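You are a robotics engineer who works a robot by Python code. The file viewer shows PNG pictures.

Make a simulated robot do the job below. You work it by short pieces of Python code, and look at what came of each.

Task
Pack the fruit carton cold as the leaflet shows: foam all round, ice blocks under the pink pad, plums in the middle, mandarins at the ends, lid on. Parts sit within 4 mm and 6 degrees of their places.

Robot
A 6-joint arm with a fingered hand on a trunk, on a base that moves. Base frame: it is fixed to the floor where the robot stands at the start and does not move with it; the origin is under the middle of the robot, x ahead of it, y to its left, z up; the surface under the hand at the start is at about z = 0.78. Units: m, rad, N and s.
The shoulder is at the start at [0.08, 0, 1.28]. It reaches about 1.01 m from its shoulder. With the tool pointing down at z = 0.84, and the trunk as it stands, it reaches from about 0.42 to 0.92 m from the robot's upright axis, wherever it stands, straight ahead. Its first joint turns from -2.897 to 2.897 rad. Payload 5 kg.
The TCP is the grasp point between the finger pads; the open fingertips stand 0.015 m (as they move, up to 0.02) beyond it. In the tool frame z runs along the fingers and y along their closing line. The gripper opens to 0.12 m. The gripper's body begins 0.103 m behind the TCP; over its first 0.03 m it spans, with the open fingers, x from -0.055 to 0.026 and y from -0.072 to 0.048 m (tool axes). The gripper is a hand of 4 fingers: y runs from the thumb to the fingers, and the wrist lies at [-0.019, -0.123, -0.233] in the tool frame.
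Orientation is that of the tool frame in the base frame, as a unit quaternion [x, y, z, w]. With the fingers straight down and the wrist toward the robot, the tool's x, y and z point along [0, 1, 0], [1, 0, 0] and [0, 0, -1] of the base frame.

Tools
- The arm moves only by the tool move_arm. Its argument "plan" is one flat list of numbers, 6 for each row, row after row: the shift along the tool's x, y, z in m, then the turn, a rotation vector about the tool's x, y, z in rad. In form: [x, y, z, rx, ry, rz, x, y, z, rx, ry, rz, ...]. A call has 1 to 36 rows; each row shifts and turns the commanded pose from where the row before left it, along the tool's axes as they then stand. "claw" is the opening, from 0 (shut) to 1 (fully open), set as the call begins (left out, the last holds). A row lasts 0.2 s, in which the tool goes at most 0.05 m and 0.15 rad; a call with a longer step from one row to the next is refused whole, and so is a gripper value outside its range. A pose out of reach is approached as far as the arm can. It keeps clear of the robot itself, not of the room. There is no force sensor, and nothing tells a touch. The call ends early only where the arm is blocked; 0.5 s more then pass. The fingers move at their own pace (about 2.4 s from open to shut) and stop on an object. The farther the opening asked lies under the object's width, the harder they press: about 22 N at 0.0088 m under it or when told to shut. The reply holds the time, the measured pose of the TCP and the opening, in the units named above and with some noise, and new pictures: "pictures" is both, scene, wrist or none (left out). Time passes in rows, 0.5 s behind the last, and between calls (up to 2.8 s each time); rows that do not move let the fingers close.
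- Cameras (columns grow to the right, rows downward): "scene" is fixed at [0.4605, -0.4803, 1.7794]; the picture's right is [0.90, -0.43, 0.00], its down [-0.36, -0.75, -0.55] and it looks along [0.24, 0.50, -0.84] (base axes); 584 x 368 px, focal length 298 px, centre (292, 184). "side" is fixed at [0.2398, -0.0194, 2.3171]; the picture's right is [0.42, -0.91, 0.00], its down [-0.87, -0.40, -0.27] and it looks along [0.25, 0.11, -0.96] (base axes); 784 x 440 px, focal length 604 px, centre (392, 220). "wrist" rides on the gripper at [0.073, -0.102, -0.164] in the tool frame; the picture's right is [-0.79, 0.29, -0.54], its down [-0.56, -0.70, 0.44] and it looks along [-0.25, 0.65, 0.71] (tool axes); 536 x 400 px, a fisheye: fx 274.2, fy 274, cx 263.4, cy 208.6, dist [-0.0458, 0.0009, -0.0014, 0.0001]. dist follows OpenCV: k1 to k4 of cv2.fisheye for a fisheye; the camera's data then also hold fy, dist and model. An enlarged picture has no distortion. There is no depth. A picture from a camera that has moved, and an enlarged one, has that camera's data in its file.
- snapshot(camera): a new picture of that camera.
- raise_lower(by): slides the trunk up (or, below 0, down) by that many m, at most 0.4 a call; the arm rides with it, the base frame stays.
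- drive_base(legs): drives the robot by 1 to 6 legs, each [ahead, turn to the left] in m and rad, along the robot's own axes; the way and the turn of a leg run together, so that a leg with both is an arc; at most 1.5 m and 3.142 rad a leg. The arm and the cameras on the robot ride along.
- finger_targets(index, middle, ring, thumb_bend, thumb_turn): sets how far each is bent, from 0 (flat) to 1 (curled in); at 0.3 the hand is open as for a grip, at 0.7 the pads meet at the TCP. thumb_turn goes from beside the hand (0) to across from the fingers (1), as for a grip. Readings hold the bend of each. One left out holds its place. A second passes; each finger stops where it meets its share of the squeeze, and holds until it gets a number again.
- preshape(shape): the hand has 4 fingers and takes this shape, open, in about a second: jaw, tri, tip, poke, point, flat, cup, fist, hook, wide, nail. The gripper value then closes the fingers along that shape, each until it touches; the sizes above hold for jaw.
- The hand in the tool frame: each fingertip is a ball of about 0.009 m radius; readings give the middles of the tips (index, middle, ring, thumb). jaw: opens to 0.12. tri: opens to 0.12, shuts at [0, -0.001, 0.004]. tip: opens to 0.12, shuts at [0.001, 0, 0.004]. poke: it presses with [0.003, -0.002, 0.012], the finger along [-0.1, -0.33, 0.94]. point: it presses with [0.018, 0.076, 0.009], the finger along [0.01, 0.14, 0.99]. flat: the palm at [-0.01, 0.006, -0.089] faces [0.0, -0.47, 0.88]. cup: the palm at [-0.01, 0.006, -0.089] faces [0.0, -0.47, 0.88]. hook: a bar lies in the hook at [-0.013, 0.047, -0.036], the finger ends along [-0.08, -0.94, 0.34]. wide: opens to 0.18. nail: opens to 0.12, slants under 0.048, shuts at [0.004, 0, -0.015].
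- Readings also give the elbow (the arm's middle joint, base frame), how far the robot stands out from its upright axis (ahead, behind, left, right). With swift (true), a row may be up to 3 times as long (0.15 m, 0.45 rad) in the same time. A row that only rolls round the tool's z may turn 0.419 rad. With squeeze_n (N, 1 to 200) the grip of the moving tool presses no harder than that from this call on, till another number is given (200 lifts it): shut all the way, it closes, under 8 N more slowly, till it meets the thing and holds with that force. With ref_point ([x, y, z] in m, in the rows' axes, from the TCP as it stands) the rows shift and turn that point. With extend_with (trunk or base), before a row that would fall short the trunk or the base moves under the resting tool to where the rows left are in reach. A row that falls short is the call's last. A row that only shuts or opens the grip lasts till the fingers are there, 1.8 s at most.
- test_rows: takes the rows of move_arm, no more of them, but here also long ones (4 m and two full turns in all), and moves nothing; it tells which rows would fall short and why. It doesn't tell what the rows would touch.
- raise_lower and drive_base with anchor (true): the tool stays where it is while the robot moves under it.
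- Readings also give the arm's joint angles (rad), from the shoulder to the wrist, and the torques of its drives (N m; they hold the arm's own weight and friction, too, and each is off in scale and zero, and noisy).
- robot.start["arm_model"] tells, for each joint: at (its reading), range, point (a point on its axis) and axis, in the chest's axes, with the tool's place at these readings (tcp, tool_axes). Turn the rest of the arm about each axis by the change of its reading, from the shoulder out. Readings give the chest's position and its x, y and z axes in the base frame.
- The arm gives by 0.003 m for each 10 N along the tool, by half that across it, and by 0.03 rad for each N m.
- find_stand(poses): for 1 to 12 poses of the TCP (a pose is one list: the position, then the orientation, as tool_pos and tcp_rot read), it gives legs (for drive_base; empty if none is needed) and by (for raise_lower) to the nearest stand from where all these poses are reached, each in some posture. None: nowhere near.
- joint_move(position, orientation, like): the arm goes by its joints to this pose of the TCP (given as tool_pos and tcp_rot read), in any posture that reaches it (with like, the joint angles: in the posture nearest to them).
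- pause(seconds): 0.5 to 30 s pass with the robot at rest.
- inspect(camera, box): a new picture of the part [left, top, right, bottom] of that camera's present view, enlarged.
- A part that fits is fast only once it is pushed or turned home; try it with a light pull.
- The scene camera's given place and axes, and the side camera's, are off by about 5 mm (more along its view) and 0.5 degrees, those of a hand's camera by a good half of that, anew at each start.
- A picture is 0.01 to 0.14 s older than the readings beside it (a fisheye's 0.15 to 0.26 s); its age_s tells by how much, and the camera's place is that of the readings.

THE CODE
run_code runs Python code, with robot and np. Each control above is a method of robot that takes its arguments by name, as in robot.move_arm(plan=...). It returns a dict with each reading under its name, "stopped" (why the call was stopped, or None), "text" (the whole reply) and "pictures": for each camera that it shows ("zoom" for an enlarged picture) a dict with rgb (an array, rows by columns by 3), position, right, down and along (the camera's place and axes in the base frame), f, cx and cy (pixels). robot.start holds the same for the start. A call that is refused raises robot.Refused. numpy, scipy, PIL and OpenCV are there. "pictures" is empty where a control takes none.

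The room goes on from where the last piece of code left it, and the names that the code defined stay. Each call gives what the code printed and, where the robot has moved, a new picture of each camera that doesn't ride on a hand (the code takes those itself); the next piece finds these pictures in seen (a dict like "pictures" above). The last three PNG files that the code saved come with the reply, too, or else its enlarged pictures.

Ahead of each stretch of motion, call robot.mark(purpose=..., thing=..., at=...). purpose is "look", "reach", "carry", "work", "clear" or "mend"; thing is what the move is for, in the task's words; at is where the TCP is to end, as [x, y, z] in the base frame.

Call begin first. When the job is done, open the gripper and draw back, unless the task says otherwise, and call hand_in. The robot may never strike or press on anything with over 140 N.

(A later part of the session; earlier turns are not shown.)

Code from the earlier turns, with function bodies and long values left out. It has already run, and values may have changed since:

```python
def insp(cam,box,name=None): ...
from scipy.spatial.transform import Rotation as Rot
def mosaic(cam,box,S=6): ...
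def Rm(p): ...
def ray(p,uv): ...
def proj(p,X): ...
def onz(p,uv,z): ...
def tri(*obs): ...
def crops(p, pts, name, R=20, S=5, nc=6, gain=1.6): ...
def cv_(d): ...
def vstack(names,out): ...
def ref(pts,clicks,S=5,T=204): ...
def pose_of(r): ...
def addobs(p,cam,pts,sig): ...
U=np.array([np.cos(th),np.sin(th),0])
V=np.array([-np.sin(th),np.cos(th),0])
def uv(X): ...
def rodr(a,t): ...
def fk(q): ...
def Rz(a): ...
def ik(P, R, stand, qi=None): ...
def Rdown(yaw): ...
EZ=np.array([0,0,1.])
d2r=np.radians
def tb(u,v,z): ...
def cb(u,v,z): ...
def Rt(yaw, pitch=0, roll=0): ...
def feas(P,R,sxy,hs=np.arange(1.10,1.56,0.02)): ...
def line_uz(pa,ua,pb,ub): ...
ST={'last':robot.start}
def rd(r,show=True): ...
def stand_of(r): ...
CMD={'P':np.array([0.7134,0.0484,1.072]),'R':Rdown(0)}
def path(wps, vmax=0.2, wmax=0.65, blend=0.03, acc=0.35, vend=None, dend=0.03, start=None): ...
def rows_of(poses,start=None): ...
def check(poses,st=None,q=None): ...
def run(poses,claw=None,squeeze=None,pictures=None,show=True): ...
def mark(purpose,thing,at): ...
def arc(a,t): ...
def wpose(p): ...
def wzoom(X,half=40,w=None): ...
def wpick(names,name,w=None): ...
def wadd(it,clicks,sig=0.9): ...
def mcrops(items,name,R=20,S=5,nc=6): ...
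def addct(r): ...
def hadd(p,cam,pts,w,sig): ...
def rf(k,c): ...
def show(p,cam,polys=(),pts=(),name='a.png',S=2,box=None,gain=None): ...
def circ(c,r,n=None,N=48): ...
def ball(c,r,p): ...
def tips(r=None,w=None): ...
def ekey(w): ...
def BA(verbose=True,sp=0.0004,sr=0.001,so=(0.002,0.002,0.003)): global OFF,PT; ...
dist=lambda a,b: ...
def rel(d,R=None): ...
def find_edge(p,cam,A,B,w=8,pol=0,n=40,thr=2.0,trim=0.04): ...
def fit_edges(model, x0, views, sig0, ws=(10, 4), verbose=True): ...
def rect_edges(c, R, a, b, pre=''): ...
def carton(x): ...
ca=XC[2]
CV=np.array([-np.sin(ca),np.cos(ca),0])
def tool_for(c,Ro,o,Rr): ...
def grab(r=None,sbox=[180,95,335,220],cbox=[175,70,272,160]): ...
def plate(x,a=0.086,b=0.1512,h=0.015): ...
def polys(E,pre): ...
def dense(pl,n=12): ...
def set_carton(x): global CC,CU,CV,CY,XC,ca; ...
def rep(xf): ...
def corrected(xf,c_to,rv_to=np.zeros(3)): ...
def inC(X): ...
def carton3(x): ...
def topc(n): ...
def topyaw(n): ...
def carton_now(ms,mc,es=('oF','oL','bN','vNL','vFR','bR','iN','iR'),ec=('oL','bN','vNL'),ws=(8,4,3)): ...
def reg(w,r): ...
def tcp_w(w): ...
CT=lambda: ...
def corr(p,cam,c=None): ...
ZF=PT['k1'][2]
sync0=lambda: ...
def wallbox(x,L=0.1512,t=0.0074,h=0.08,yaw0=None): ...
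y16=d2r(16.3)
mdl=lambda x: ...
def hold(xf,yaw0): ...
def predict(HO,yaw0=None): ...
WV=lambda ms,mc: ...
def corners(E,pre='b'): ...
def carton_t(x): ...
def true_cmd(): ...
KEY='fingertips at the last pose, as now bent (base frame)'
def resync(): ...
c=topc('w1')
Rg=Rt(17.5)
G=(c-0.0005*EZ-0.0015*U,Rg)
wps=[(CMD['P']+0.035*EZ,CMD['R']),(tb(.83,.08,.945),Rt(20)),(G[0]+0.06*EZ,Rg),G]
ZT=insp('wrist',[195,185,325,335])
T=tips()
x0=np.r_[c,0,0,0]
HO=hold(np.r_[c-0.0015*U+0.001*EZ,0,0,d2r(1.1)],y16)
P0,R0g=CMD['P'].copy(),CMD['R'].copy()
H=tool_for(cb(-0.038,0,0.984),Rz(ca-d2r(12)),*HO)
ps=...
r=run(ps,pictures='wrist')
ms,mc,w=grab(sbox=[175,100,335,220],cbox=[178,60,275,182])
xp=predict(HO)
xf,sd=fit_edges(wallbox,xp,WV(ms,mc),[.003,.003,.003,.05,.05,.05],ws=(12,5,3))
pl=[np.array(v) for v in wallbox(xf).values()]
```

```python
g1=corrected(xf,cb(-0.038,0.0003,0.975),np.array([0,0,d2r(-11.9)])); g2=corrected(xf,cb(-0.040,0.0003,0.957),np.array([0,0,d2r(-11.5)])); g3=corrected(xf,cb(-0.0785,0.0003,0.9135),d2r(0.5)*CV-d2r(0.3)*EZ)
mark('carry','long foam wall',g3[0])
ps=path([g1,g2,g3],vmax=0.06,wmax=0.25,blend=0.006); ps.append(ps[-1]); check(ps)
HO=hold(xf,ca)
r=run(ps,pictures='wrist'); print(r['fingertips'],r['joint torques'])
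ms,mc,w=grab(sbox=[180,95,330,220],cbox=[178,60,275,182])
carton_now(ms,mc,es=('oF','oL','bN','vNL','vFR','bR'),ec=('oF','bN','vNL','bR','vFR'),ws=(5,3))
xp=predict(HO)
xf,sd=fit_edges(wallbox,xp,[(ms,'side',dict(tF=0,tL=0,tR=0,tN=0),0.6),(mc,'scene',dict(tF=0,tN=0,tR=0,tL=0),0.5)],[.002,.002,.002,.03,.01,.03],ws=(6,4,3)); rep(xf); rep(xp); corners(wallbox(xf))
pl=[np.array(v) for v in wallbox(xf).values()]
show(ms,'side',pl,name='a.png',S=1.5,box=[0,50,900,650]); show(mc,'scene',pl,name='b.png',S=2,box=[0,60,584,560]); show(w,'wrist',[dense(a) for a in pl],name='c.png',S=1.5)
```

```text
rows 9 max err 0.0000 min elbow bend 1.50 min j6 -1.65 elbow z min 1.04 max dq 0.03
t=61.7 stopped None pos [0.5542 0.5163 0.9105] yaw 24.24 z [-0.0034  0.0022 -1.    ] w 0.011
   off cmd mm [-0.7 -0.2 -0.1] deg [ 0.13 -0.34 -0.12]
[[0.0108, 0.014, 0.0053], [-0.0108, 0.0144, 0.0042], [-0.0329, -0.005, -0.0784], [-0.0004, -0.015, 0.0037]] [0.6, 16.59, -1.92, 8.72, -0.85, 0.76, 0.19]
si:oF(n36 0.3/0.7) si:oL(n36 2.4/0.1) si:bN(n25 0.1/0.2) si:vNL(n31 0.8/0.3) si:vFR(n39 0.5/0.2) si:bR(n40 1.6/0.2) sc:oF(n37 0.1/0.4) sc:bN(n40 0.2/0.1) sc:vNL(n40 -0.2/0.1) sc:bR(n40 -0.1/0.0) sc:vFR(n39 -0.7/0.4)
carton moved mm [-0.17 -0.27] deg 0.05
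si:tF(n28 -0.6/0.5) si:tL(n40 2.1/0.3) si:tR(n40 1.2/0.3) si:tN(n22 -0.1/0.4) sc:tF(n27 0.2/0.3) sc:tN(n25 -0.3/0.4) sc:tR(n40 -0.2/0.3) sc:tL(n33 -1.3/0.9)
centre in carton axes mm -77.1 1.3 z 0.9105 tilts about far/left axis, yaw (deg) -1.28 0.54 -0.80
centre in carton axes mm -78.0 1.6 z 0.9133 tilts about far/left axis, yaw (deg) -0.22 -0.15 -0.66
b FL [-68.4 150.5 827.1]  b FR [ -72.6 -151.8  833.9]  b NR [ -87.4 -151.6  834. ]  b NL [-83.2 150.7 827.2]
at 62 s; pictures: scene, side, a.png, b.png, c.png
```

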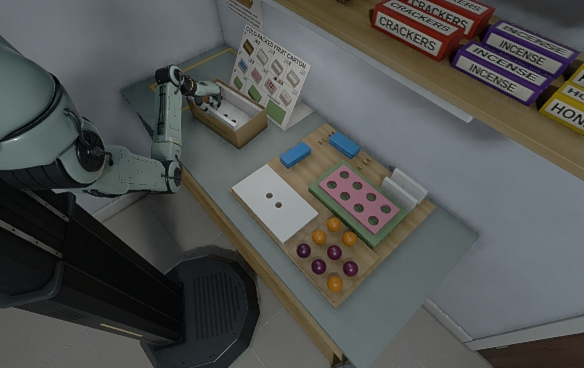

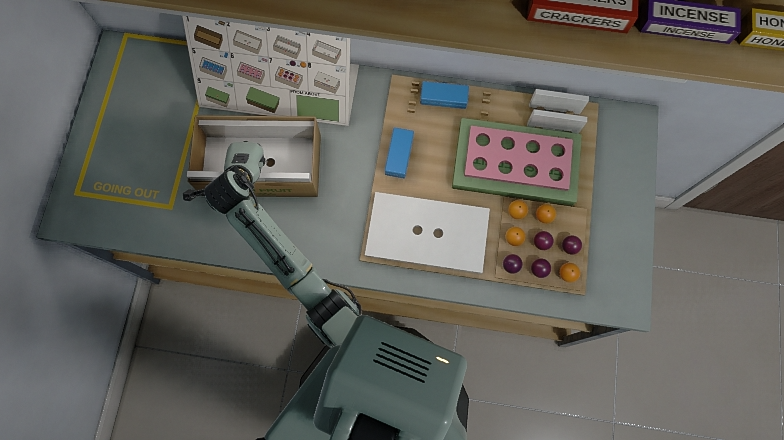

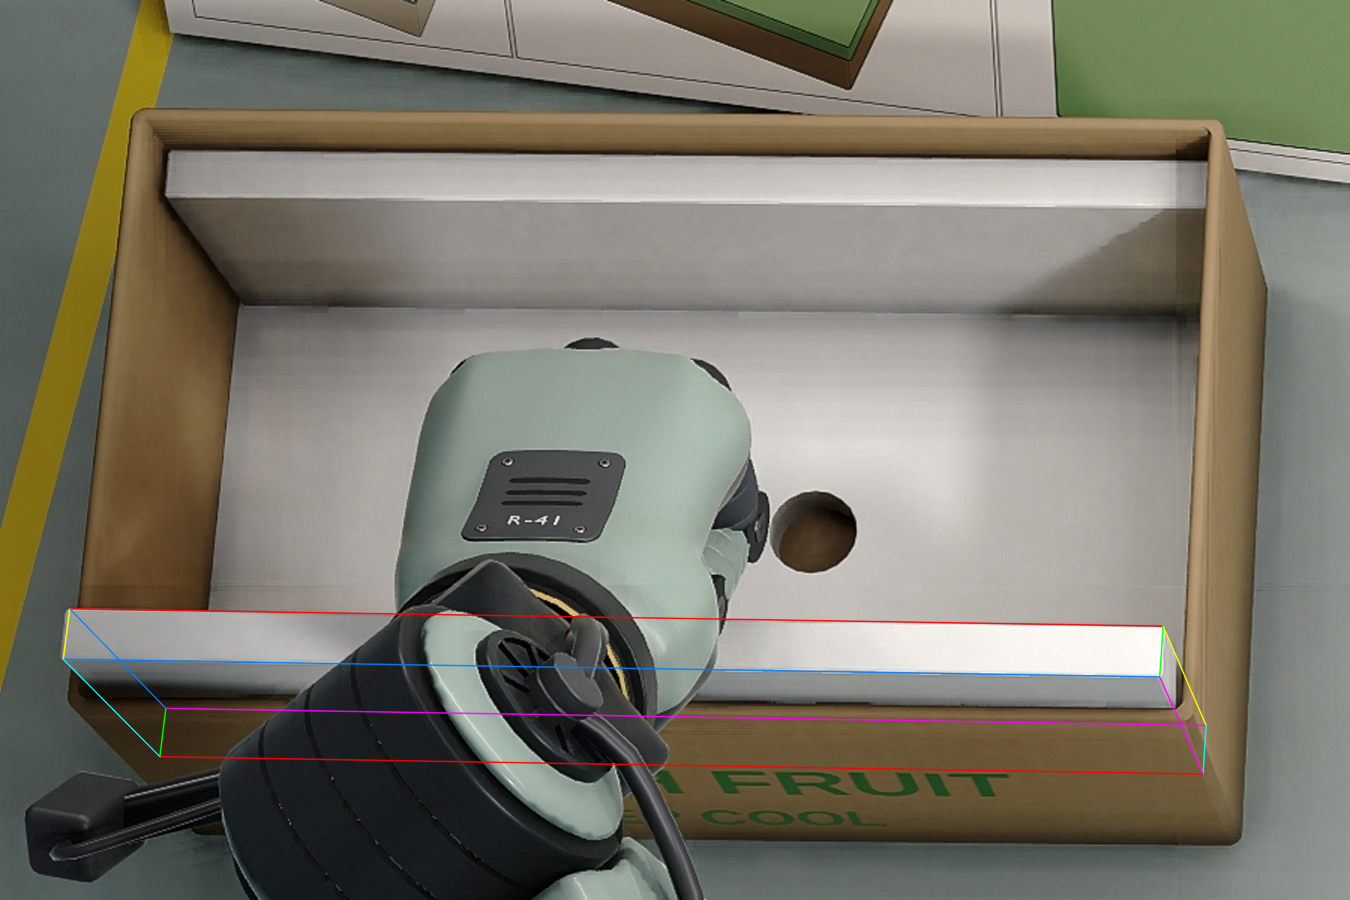

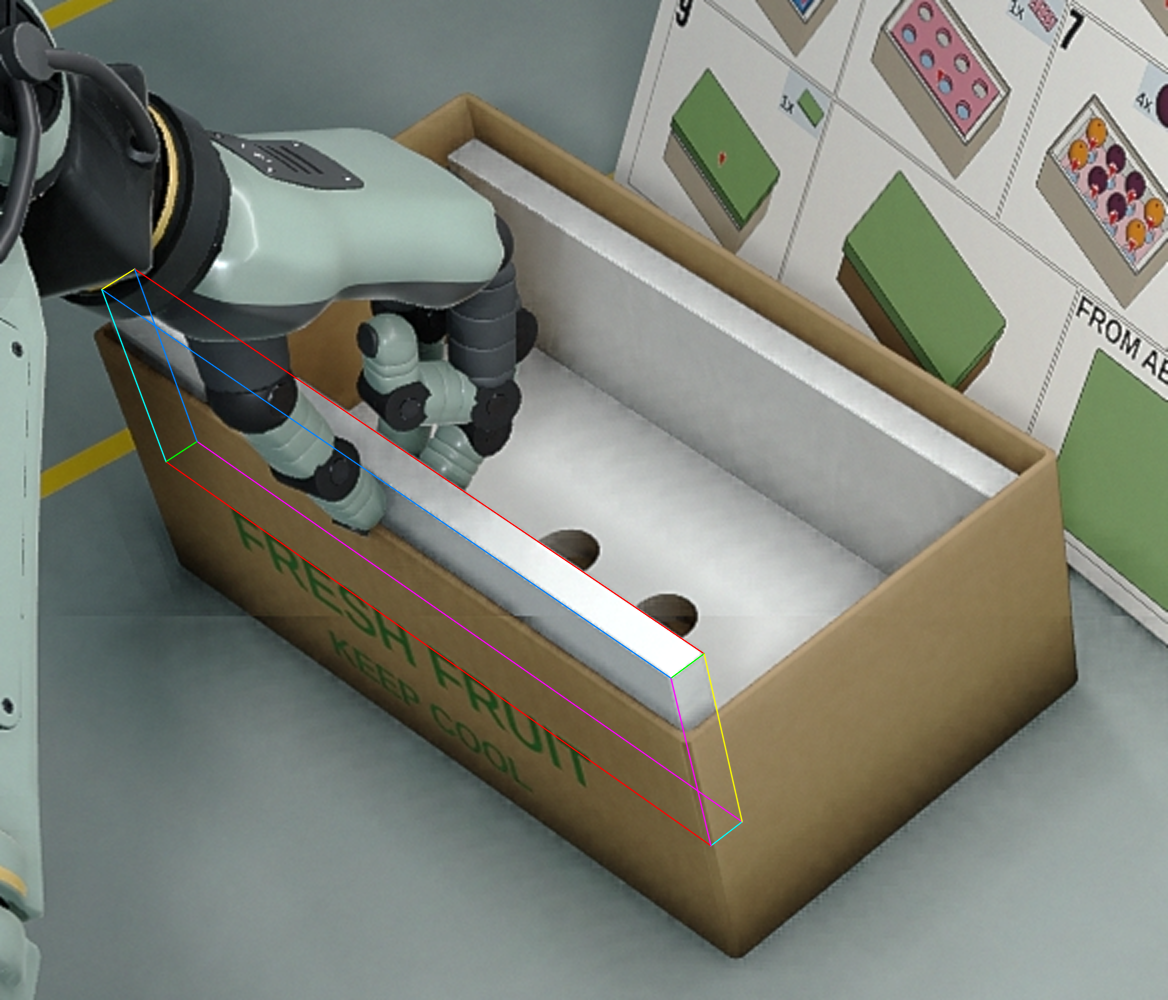

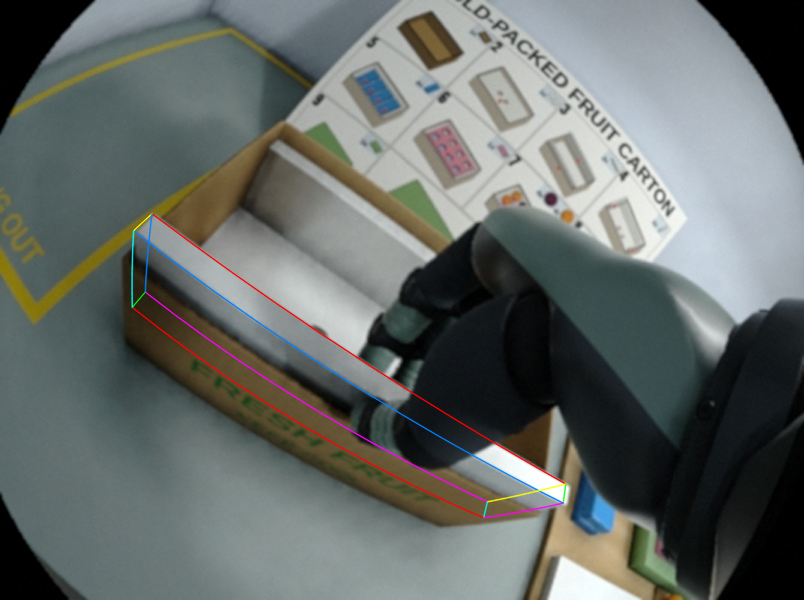

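```python
NV=lambda:[(ms,'side',dict(tF=0,tL=0,tR=0,tN=0),0.6),(mc,'scene',dict(tF=0,tN=0,tR=0),0.5)]
xf,sd=fit_edges(wallbox,xp,NV(),[.002,.002,.001,.01,.01,.02],ws=(6,4,3)); rep(xf); corners(wallbox(xf))
g=corrected(xf,cb(-0.0795,0.0003,xf[2]-0.0005),d2r(0.6)*CV)
mark('carry','long foam wall',g[0]); HO=hold(xf,ca)
r=run(path([g],vmax=0.015,wmax=0.05)+[g]); print(r['joint torques'])
ms,mc,w=grab(sbox=[180,95,330,220],cbox=[178,60,275,182])
carton_now(ms,mc,es=('oF','bN','vNL','vFR','bR'),ec=('oF','bN','vNL','bR','vFR'),ws=(5,3))
xf,sd=fit_edges(wallbox,predict(HO),NV(),[.002,.002,.001,.01,.01,.02],ws=(6,4,3)); rep(xf); corners(wallbox(xf))
show(ms,'side',[np.array(v) for v in wallbox(xf).values()],name='a.png',S=1.5,box=[0,400,900,650])
```

```text
si:tF(n28 -0.3/0.4) si:tL(n40 -0.0/0.3) si:tR(n40 0.0/0.3) si:tN(n22 -0.4/0.5) sc:tF(n29 -0.2/0.3) sc:tN(n28 -0.1/0.3) sc:tR(n40 -0.0/0.2)
centre in carton axes mm -78.1 0.7 z 0.9130 tilts about far/left axis, yaw (deg) -0.72 0.32 -0.62
b FL [-69.5 150.8 831. ]  b FR [ -72.8 -151.6  834.9]  b NR [ -87.6 -151.4  834.9]  b NL [-84.3 150.9 831.1]  
t=62.4 stopped None pos [0.5532 0.5153 0.9088] yaw 25.01 z [-0.0213  0.0112 -0.9997] w 0.0111
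   off cmd mm [-0.6 -0.3 -1.3] deg [0.12 0.13 0.03]
[0.76, 15.63, -1.37, 9.31, -0.84, 0.66, 0.22]
si:oF(n35 0.5/0.6) si:bN(n23 -0.0/0.2) si:vNL(n29 0.7/0.6) si:vFR(n40 -0.1/0.2) si:bR(n40 0.9/0.2) sc:oF(n37 0.2/0.4) sc:bN(n40 0.1/0.1) sc:vNL(n40 -0.2/0.1) sc:bR(n40 -0.4/0.0) sc:vFR(n39 -0.9/0.4)
carton moved mm [-0.09 -0.32] deg 0.02
si:tF(n29 -0.4/0.4) si:tL(n40 0.0/0.3) si:tR(n40 0.1/0.3) si:tN(n21 -0.5/0.4) sc:tF(n29 -0.2/0.3) sc:tN(n25 0.1/0.3) sc:tR(n40 -0.1/0.2)
centre in carton axes mm -79.1 0.6 z 0.9109 tilts about far/left axis, yaw (deg) -0.12 1.51 -0.06
b FL [-73.7 151.7 830.4]  b FR [ -74.  -150.7  831.1]  b NR [ -88.8 -150.7  831.5]  b NL [-88.5 151.7 830.8]
at 62 s; pictures: scene, side, a.png
```

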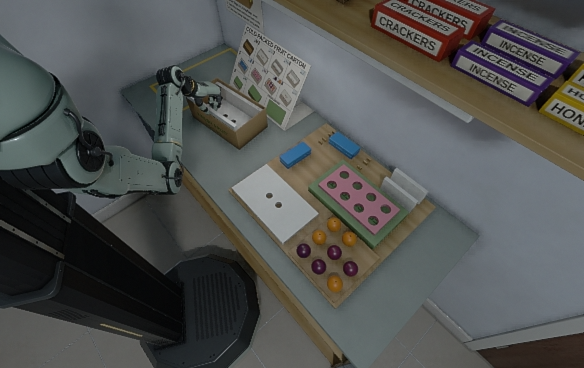

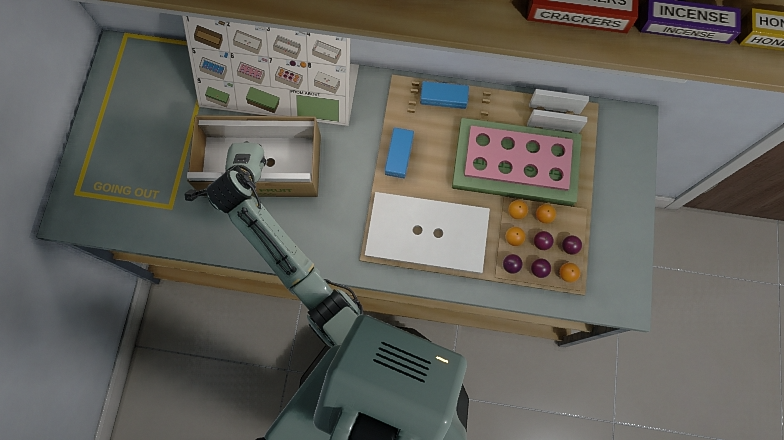

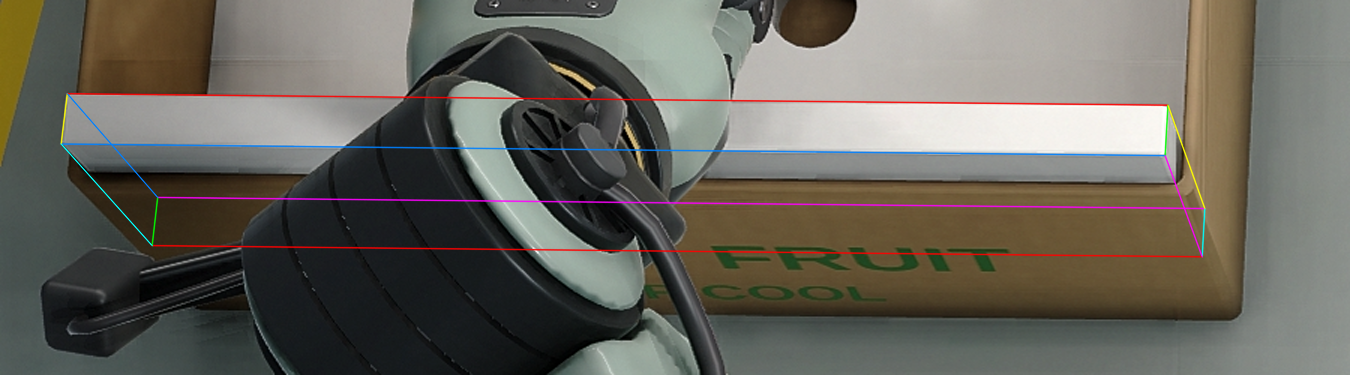

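```python
mark('clear','long foam wall',CMD['P'])
r=run([rel([0,0,0])],claw=0.024/0.12,pictures='wrist'); print(r['fingertips'],r['joint torques'])
ms,mc,w=grab(sbox=[180,95,330,220],cbox=[178,60,275,182])
x0=np.r_[cb(-0.0797,0,ZF+0.079),0,0,0]
pl=[np.array(v) for v in wallbox(x0).values()]
show(ms,'side',pl,name='a.png',S=1.3,box=[0,50,900,650]); show(mc,'scene',pl,name='b.png',S=1.5,box=[0,60,584,560])
```

```text
t=63.8 stopped None pos [0.5529 0.5156 0.9082] yaw 24.92 z [-0.0213  0.0112 -0.9997] w 0.0248
   off cmd mm [-0.9  0.  -1.9] deg [ 0.12  0.13 -0.07]
[[0.0107, 0.0209, 0.0058], [-0.0112, 0.0209, 0.0039], [-0.0333, -0.0091, -0.067], [-0.0005, -0.0222, 0.0029]] [0.46, 16.21, -1.63, 9.08, -0.99, 0.72, 0.14]
at 64 s; pictures: scene, side, a.png, b.png
```

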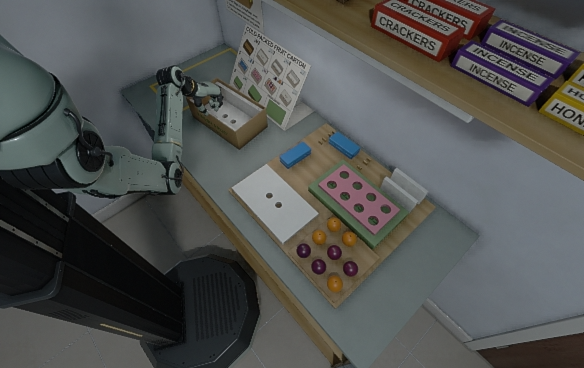

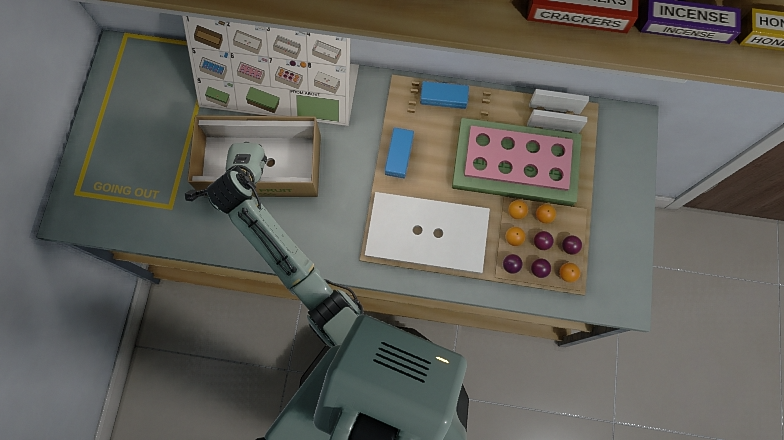

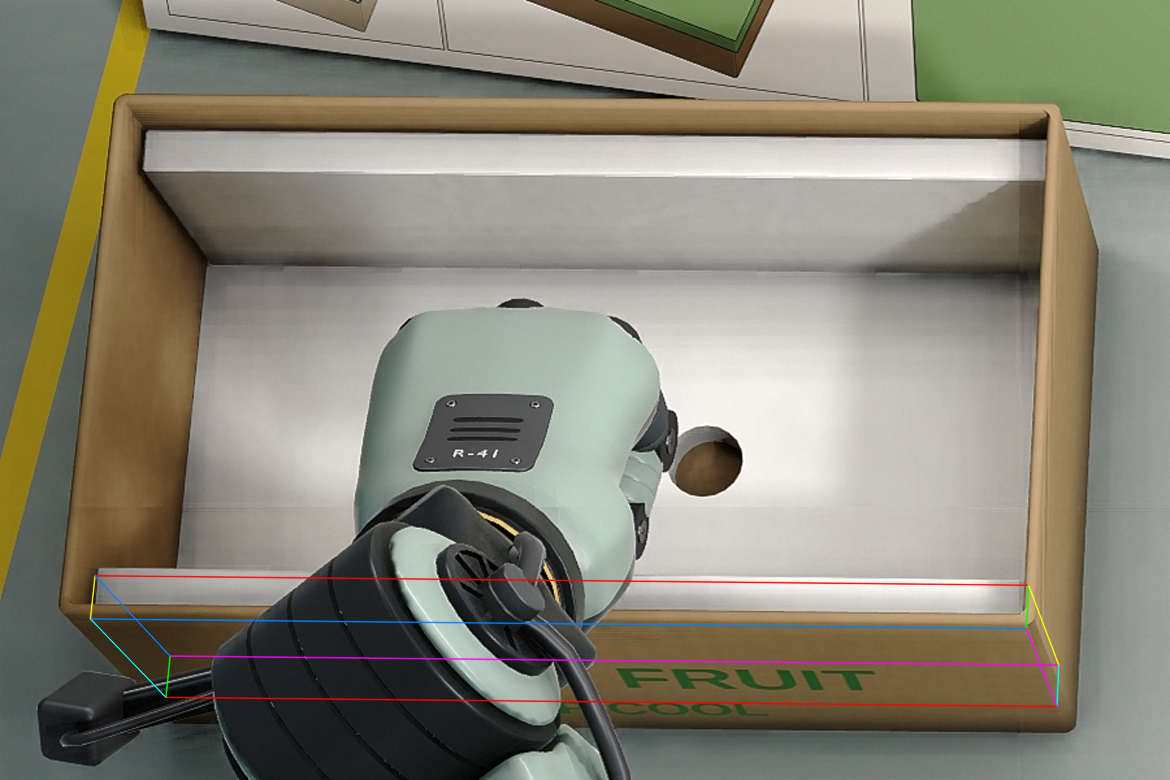

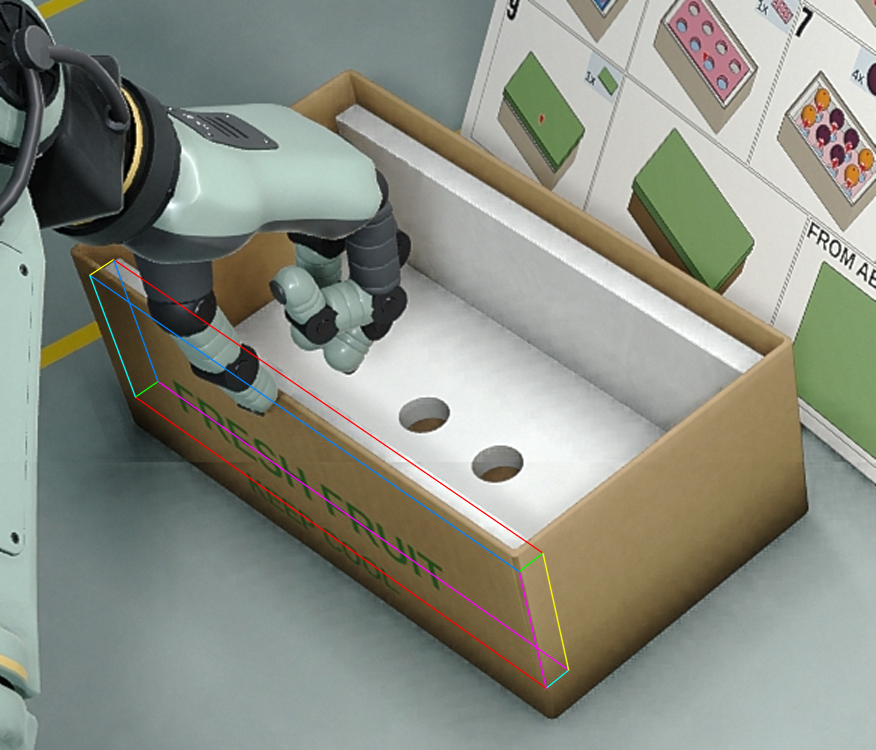

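```python
st=stand_of(ST['last']); st2=(st[0],st[1],st[2],1.22)
M1=(tb(.90,-.25,.945),Rt(17))
ps=path([(CMD['P']+0.035*EZ,CMD['R']),(tb(.76,.1,.95),Rt(21)),M1],blend=0.03); check(ps)
print(feas(*M1,st[:3]),feas(topc('s1'),Rt(16.2),st[:3]),feas(topc('s2'),Rt(16.2,0,-35),st[:3]),feas(topc('s2')+0.06*EZ,Rt(16.2,0,-35),st[:3]),feas(cb(0,0.144,0.91),Rt(114.5),st[:3]),feas(cb(0,0.10,0.985),Rt(92),st[:3]),feas(cb(0,-0.144,0.91),Rt(114.5,0,-35),st[:3]))
mark('reach','short foam wall',M1[0])
r=run(ps,claw=0.032/0.12)
ms=mosaic('side',[180,100,330,220]); mc=mosaic('scene',[178,70,275,160])
carton_now(ms,mc,ec=('oF','oL','bN','bR','vNL','vFR','iN','iR'))
def wall_uy(x): return wallbox(np.r_[cb(x[0],x[1],x[3]),0,0,x[2]])
ZT_=ZF+0.0785
for u0,ed in ((0.078,[(ms,'side',dict(tF=0,tL=0,tN=0),0.6),(mc,'scene',dict(tF=0,tN=0,tL=0),0.5)]),(-0.078,[(ms,'side',dict(tF=0,tL=0),0.6),(mc,'scene',dict(tF=0),0.5)])):
    x,sd=fit_edges(wall_uy,[u0,0,0,0.875],ed,[.003,.003,.02,.001],ws=(5,3)); print(x*1000); corners(wall_uy(x),'t')
show(ms,'side',name='a.png',S=1.5,box=[0,0,900,600])
```

```text
rows 20 max err 0.0000 min elbow bend 1.43 min j6 -1.59 elbow z min 1.02 max dq 0.08
(np.float64(1.1), np.float64(1.54)) (np.float64(1.1), np.float64(1.32)) (np.float64(1.1), np.float64(1.28)) (np.float64(1.1), np.float64(1.34)) (np.float64(1.1), np.float64(1.34)) (np.float64(1.1), np.float64(1.54)) (np.float64(1.1), np.float64(1.54))
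t=68.3 stopped None pos [0.9343 0.0064 0.9429] yaw 16.83 z [-0.0036  0.0052 -1.    ] w 0.0319
   off cmd mm [ 0.2 -0.5 -2.1] deg [ 0.3   0.21 -0.17]
si:oF(n36 0.3/0.7) si:oL(n40 0.8/0.1) si:bN(n40 0.3/0.2) si:vNL(n39 1.1/0.6) si:vFR(n39 0.1/0.1) si:bR(n40 1.2/0.2) si:iN(n40 -0.8/0.2) si:iR(n37 -0.7/0.8) sc:oF(n37 0.0/0.4) sc:oL(n40 -0.4/0.1) sc:bN(n40 0.2/0.1) sc:bR(n40 -0.3/0.0) sc:vNL(n40 -0.4/0.1) sc:vFR(n39 -0.9/0.4) sc:iN(n40 0.1/0.1) sc:iR(n40 0.3/0.3)
carton moved mm [0.14 0.16] deg -0.03
si:tF(n40 0.1/0.2) si:tL(n39 -0.1/0.2) si:tN(n38 -0.1/0.3) sc:tF(n40 -0.0/0.1) sc:tN(n40 0.3/0.1) sc:tL(n40 0.1/0.1)
[ 77.8175  -0.9643   0.2745 874.5775]
t FL [ 85.2 150.2 874.6]  t FR [  85.3 -152.2  874.6]  t NR [  70.5 -152.2  874.6]  t NL [ 70.4 150.2 874.6]  
si:tF(n40 0.1/0.3) si:tL(n40 -0.0/0.2) sc:tF(n40 -0.1/0.2)
[-76.0375  -0.5421  -2.6739 874.3012]
t FL [-68.2 150.6 874.3]  t FR [ -69.  -151.8  874.3]  t NR [ -83.8 -151.7  874.3]  t NL [-83.  150.7 874.3]
at 68 s; pictures: scene, side, a.png
```

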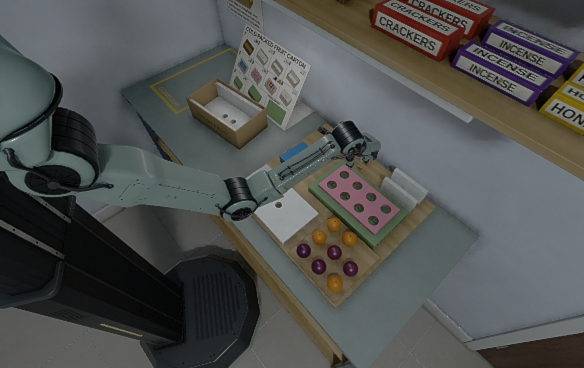

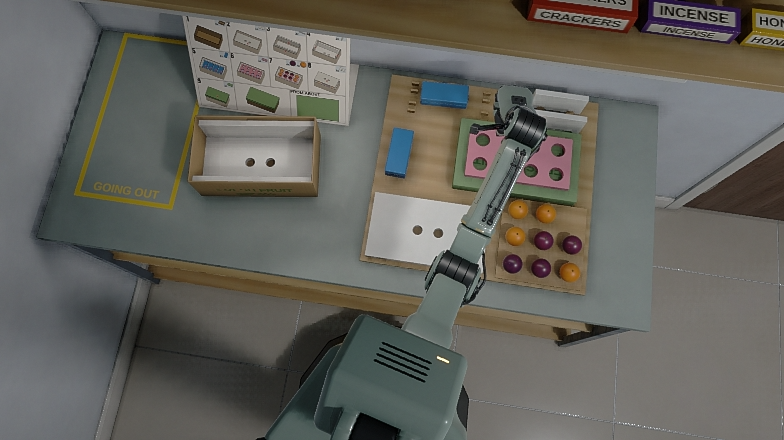

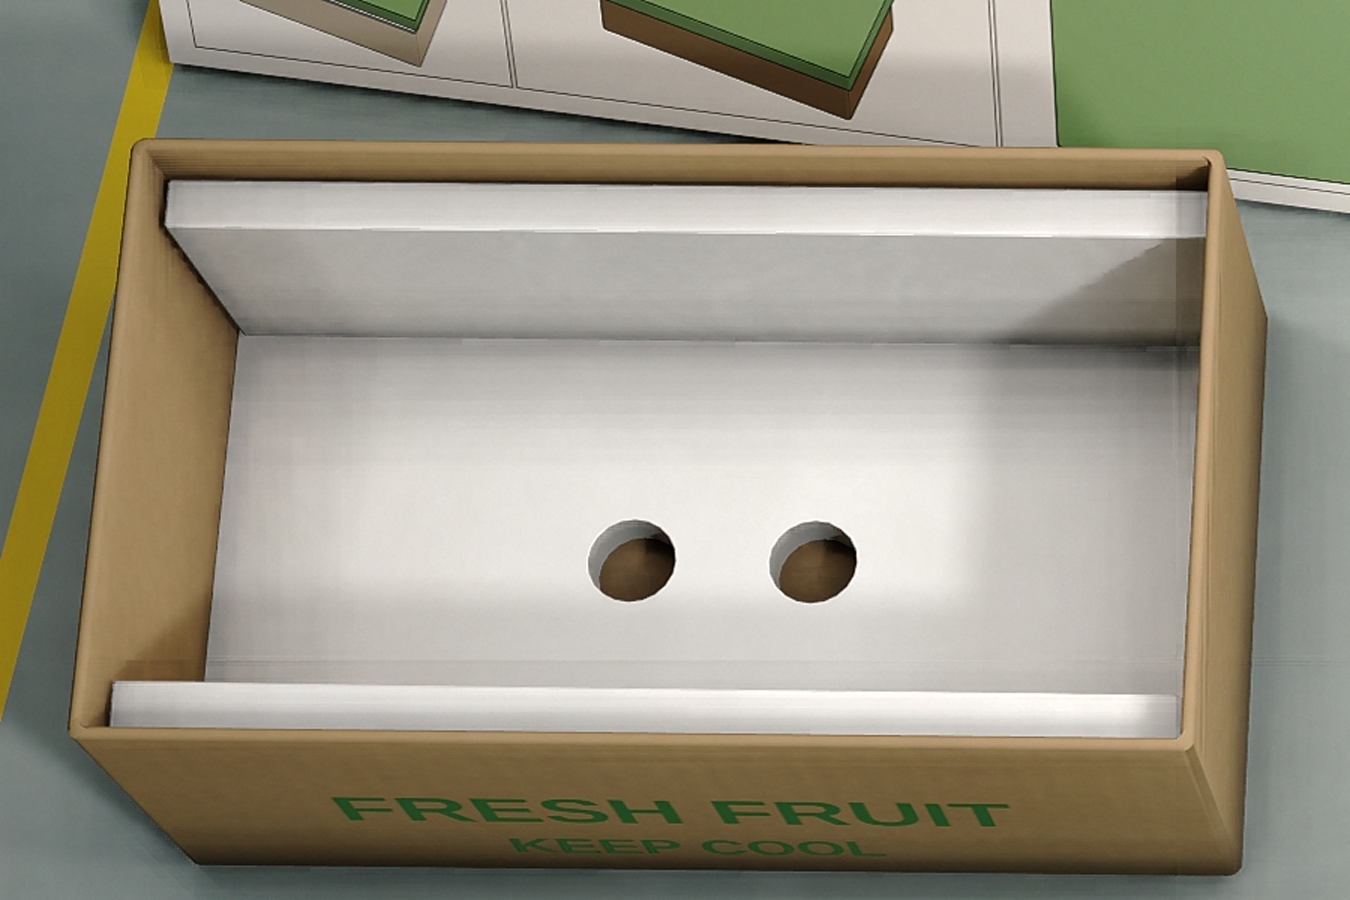

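```python
mark('reach','short foam wall',M1[0])
r=rd(robot.raise_lower(by=-0.137,anchor=True)); print(r['chest position']); resync()
c=topc('s1'); Rg=Rt(16.8); G=(c+0.0010*EZ-0.001*U,Rg)
ps=path([(G[0]+0.05*EZ,Rg),G],blend=0.025,vend=0.05,dend=0.025); check(ps)
mark('reach','short foam wall',G[0])
r=run(ps,pictures='wrist'); print(r['fingertips'],uv(pose_of(r)[0]-c))
SL=0.070
sw=lambda x,y0=None:wallbox(x,L=SL,yaw0=y0)
ZT=insp('wrist',[150,165,325,335]); T=tips()
show(ZT,'wrist',[dense(a) for a in polys(sw(np.r_[c,0,0,0],d2r(16.3)),'t')]+[ball(T[i],0.009,ZT) for i in (0,1,3)],name='b.png',S=1.5)
```

```text
t=71.0 stopped None pos [0.9347 0.0069 0.9431] yaw 16.83 z [-0.002  0.004 -1.   ] w 0.0319
[0.1666, -0.0165, 1.2595]
24 true - mine mm [ 0.  -0.2 -2.1] deg [0.07 0.07 0.02]
rows 10 max err 0.0000 min elbow bend 0.67 min j6 -1.66 elbow z min 0.98 max dq 0.20
t=73.3 stopped None pos [ 1.0565 -0.126   0.8684] yaw 16.99 z [-0.0028 -0.0004 -1.    ] w 0.0319
   off cmd mm [ 0.6 -0.4  0.1] deg [-0.02  0.16  0.19]
[[0.0112, 0.0246, 0.0051], [-0.0104, 0.0254, 0.0039], [-0.0323, -0.0081, -0.0644], [-0.0003, -0.0253, 0.0027]] [-0.0005 -0.0006  0.0011]
at 73 s; pictures: scene, side, b.png
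```

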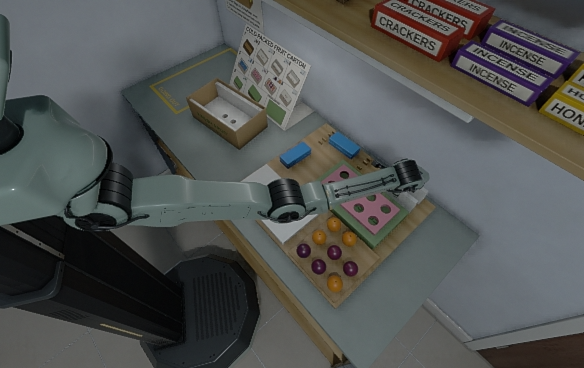

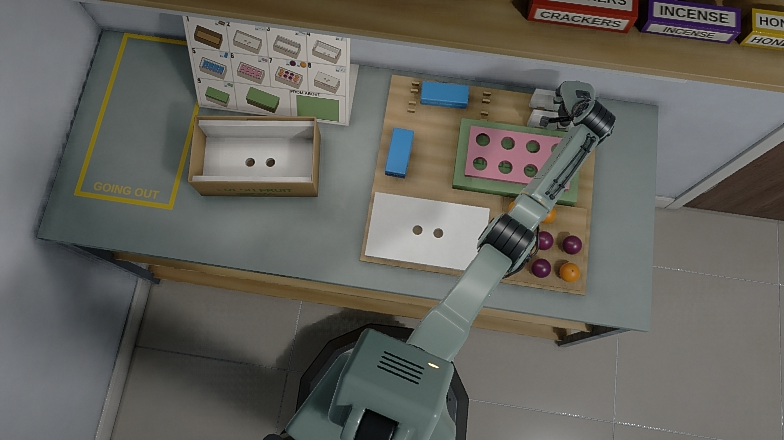

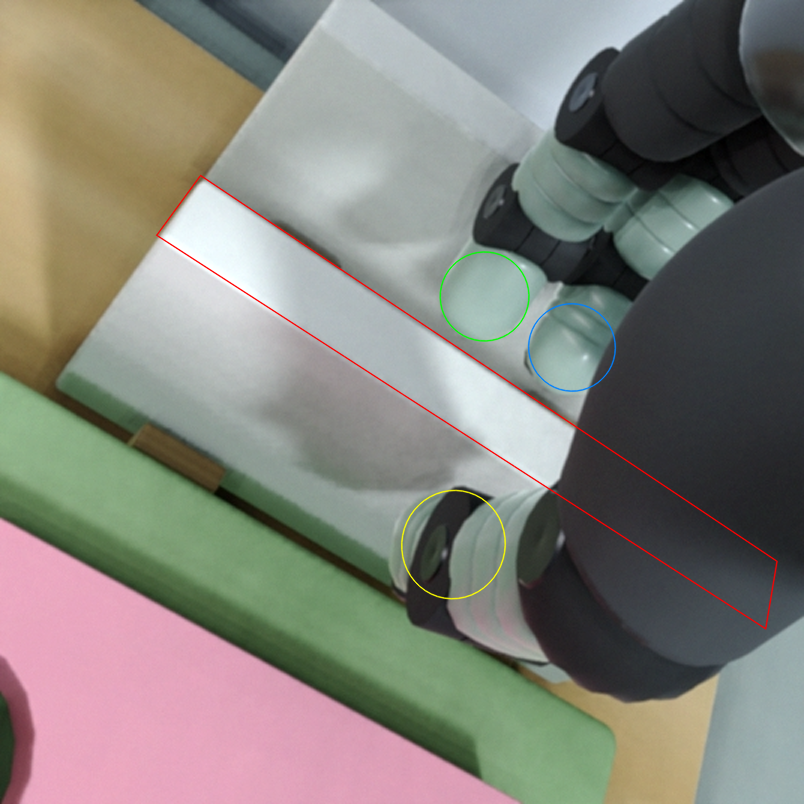

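```python
mark('reach','short foam wall',G[0])
g=rel(-0.001*EZ); r=run([g,g,g,g],claw=0,squeeze=8); print(r['fingertips'])
if r['gripper_width']>0.016: r=run([g],claw=0); print(r['fingertips'])
P,R=pose_of(r); HO=hold(np.r_[c+(P-c)@U*U+0.001*U+0.001*EZ,0,0,0],d2r(16.3)); P0,R0g=CMD['P'].copy(),CMD['R'].copy()
yL=ca+np.pi/2
H=tool_for(cb(0.001,0.096,0.984),Rz(yL-d2r(28)),*HO)
ps=path([(P0+0.07*EZ,R0g),(tb(.88,-0.2,0.975),Rt(25)),(tb(.79,0.12,0.992),Rt(55)),(H[0]+0.008*EZ-0.04*V,H[1]),H],vmax=0.22,blend=0.035,acc=0.25); ps.append(ps[-1])
if check(ps):
    mark('carry','short foam wall',H[0])
    r=run(ps,pictures='wrist'); print(r['fingertips'])
    ms,mc,w=grab(sbox=[170,85,300,230],cbox=[170,55,267,177])
    xp=predict(HO,yL); pl=[np.array(v) for v in sw(xp,yL).values()]
    show(ms,'side',pl,name='a.png',S=1.3,box=[0,0,784,700]); show(mc,'scene',pl,name='b.png',S=1.5,box=[0,0,584,560]); show(w,'wrist',[dense(a) for a in pl],name='c.png',S=1.5)
```

```text
t=74.6 stopped None pos [ 1.0565 -0.1261  0.8674] yaw 16.99 z [-0.0028 -0.0004 -1.    ] w 0.0131
   off cmd mm [ 0.6 -0.5  0.1] deg [-0.02  0.16  0.19]
[[0.0113, 0.0129, 0.004], [-0.0106, 0.0133, 0.0047], [-0.0323, -0.0081, -0.0644], [0.0, -0.0202, 0.0038]]
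rows 28 max err 0.0000 min elbow bend 0.68 min j6 -1.95 elbow z min 0.96 max dq 0.21
t=80.6 stopped None pos [0.5892 0.6365 0.9821] yaw 87.25 z [-0.0001 -0.004  -1.    ] w 0.0113
   off cmd mm [ 1.2  0.7 -1. ] deg [-0.07 -0.03  0.05]
[[0.0112, 0.0113, 0.0037], [-0.012, 0.012, 0.0039], [-0.0331, -0.0049, -0.0778], [-0.0013, -0.0175, 0.0029]]
at 81 s; pictures: scene, side, a.png, b.png, c.png
```

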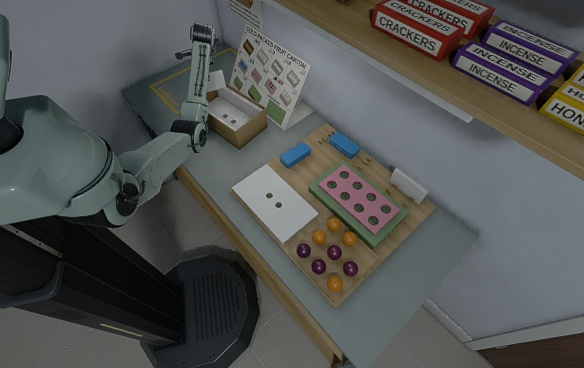

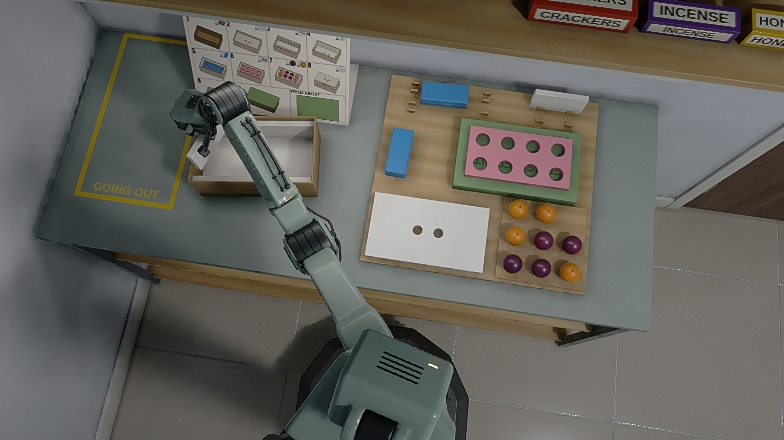

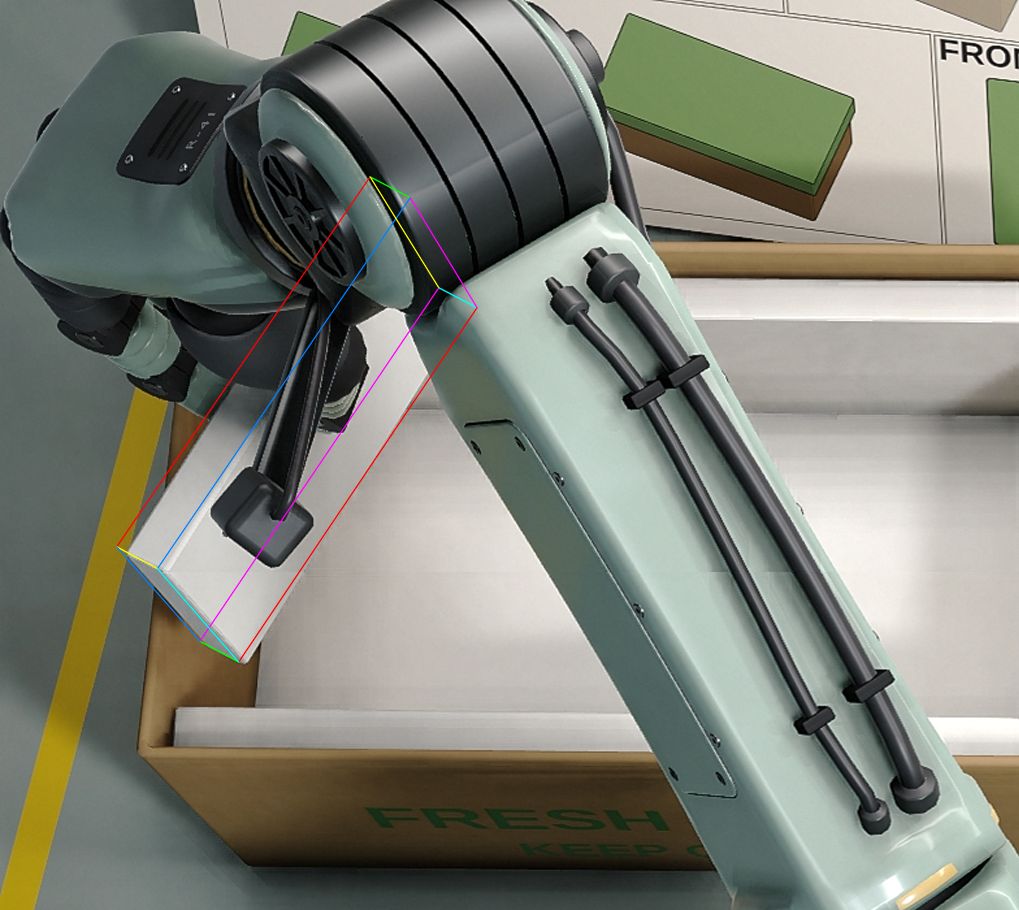

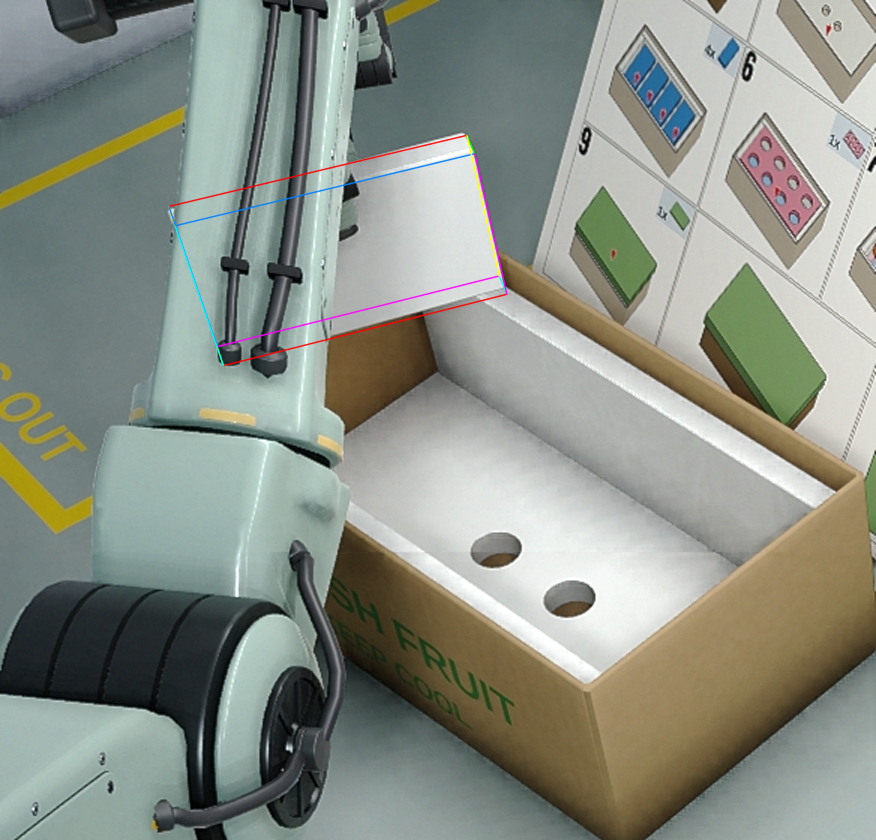

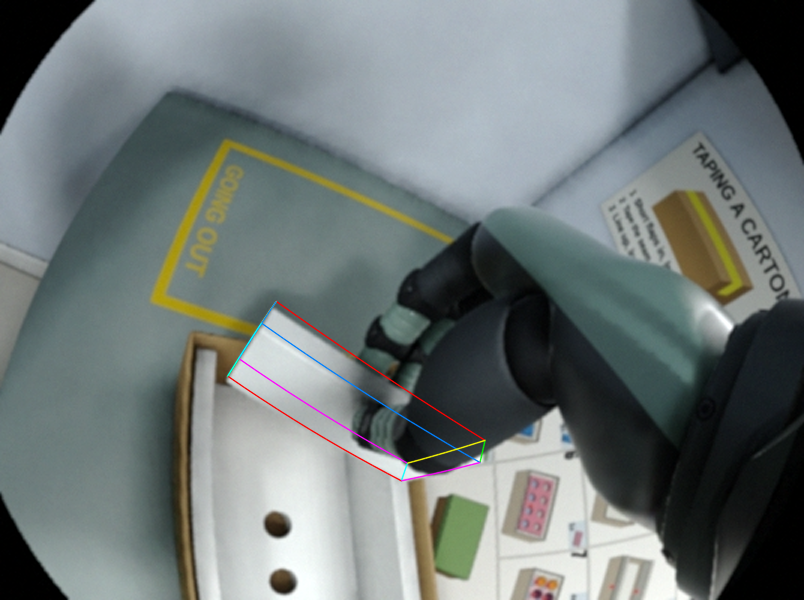

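```python
zw=insp('wrist',[135,185,295,335])
x0=xp.copy(); x0[:3]-=0.003*CMD['R'][:,1]
swL=lambda x:sw(x,yL)
V_=[(ms,'side',dict(tF=0,bN=0,vFL=0,bL=0),0.6),(mc,'scene',dict(tF=0,bN=0,vNR=0),0.5),(zw,'wrist',dict(tF=0,tL=0,vNL=0,bN=0),2.0)]
xf,sd=fit_edges(swL,x0,V_,[.003,.003,.003,.05,.05,.05],ws=(10,5,3)); rep(xf); rep(xp); corners(swL(xf)); print(sd)
pl=[np.array(v) for v in swL(xf).values()]
show(ms,'side',pl,name='a.png',S=2,box=[50,100,450,550]); show(mc,'scene',pl,name='b.png',S=2.5,box=[90,60,390,290]); show(zw,'wrist',[dense(a) for a in pl],name='c.png',S=1.5)
```

```text
si:tF(n23 0.2/0.9) si:bN(n29 0.0/0.4) si:vFL(n40 -0.3/0.7) si:bL(n40 0.2/0.2) sc:tF(n19 -0.3/0.4) sc:bN(n30 -0.8/0.6) sc:vNR(n40 -0.3/0.2) wr:tF(n22 -2.6/0.5) wr:tL(n22 -2.9/0.3) wr:vNL(n37 2.7/0.2) wr:bN(n12 3.2/0.2)
centre in carton axes mm 0.8 93.6 z 0.9853 tilts about far/left axis, yaw (deg) 1.28 -0.22 -26.14
centre in carton axes mm 2.4 96.2 z 0.9830 tilts about far/left axis, yaw (deg) -0.07 -0.01 -27.95
b FL [-58.1 132.8 905.6]  b FR [ 67.6  71.1 905.4]  b NR [ 61.1  57.8 905.1]  b NL [-64.6 119.5 905.3]  
[0.0001 0.0002 0.0003 0.0023 0.0025 0.0026]
at 81 s; pictures: a.png, b.png, c.png
```

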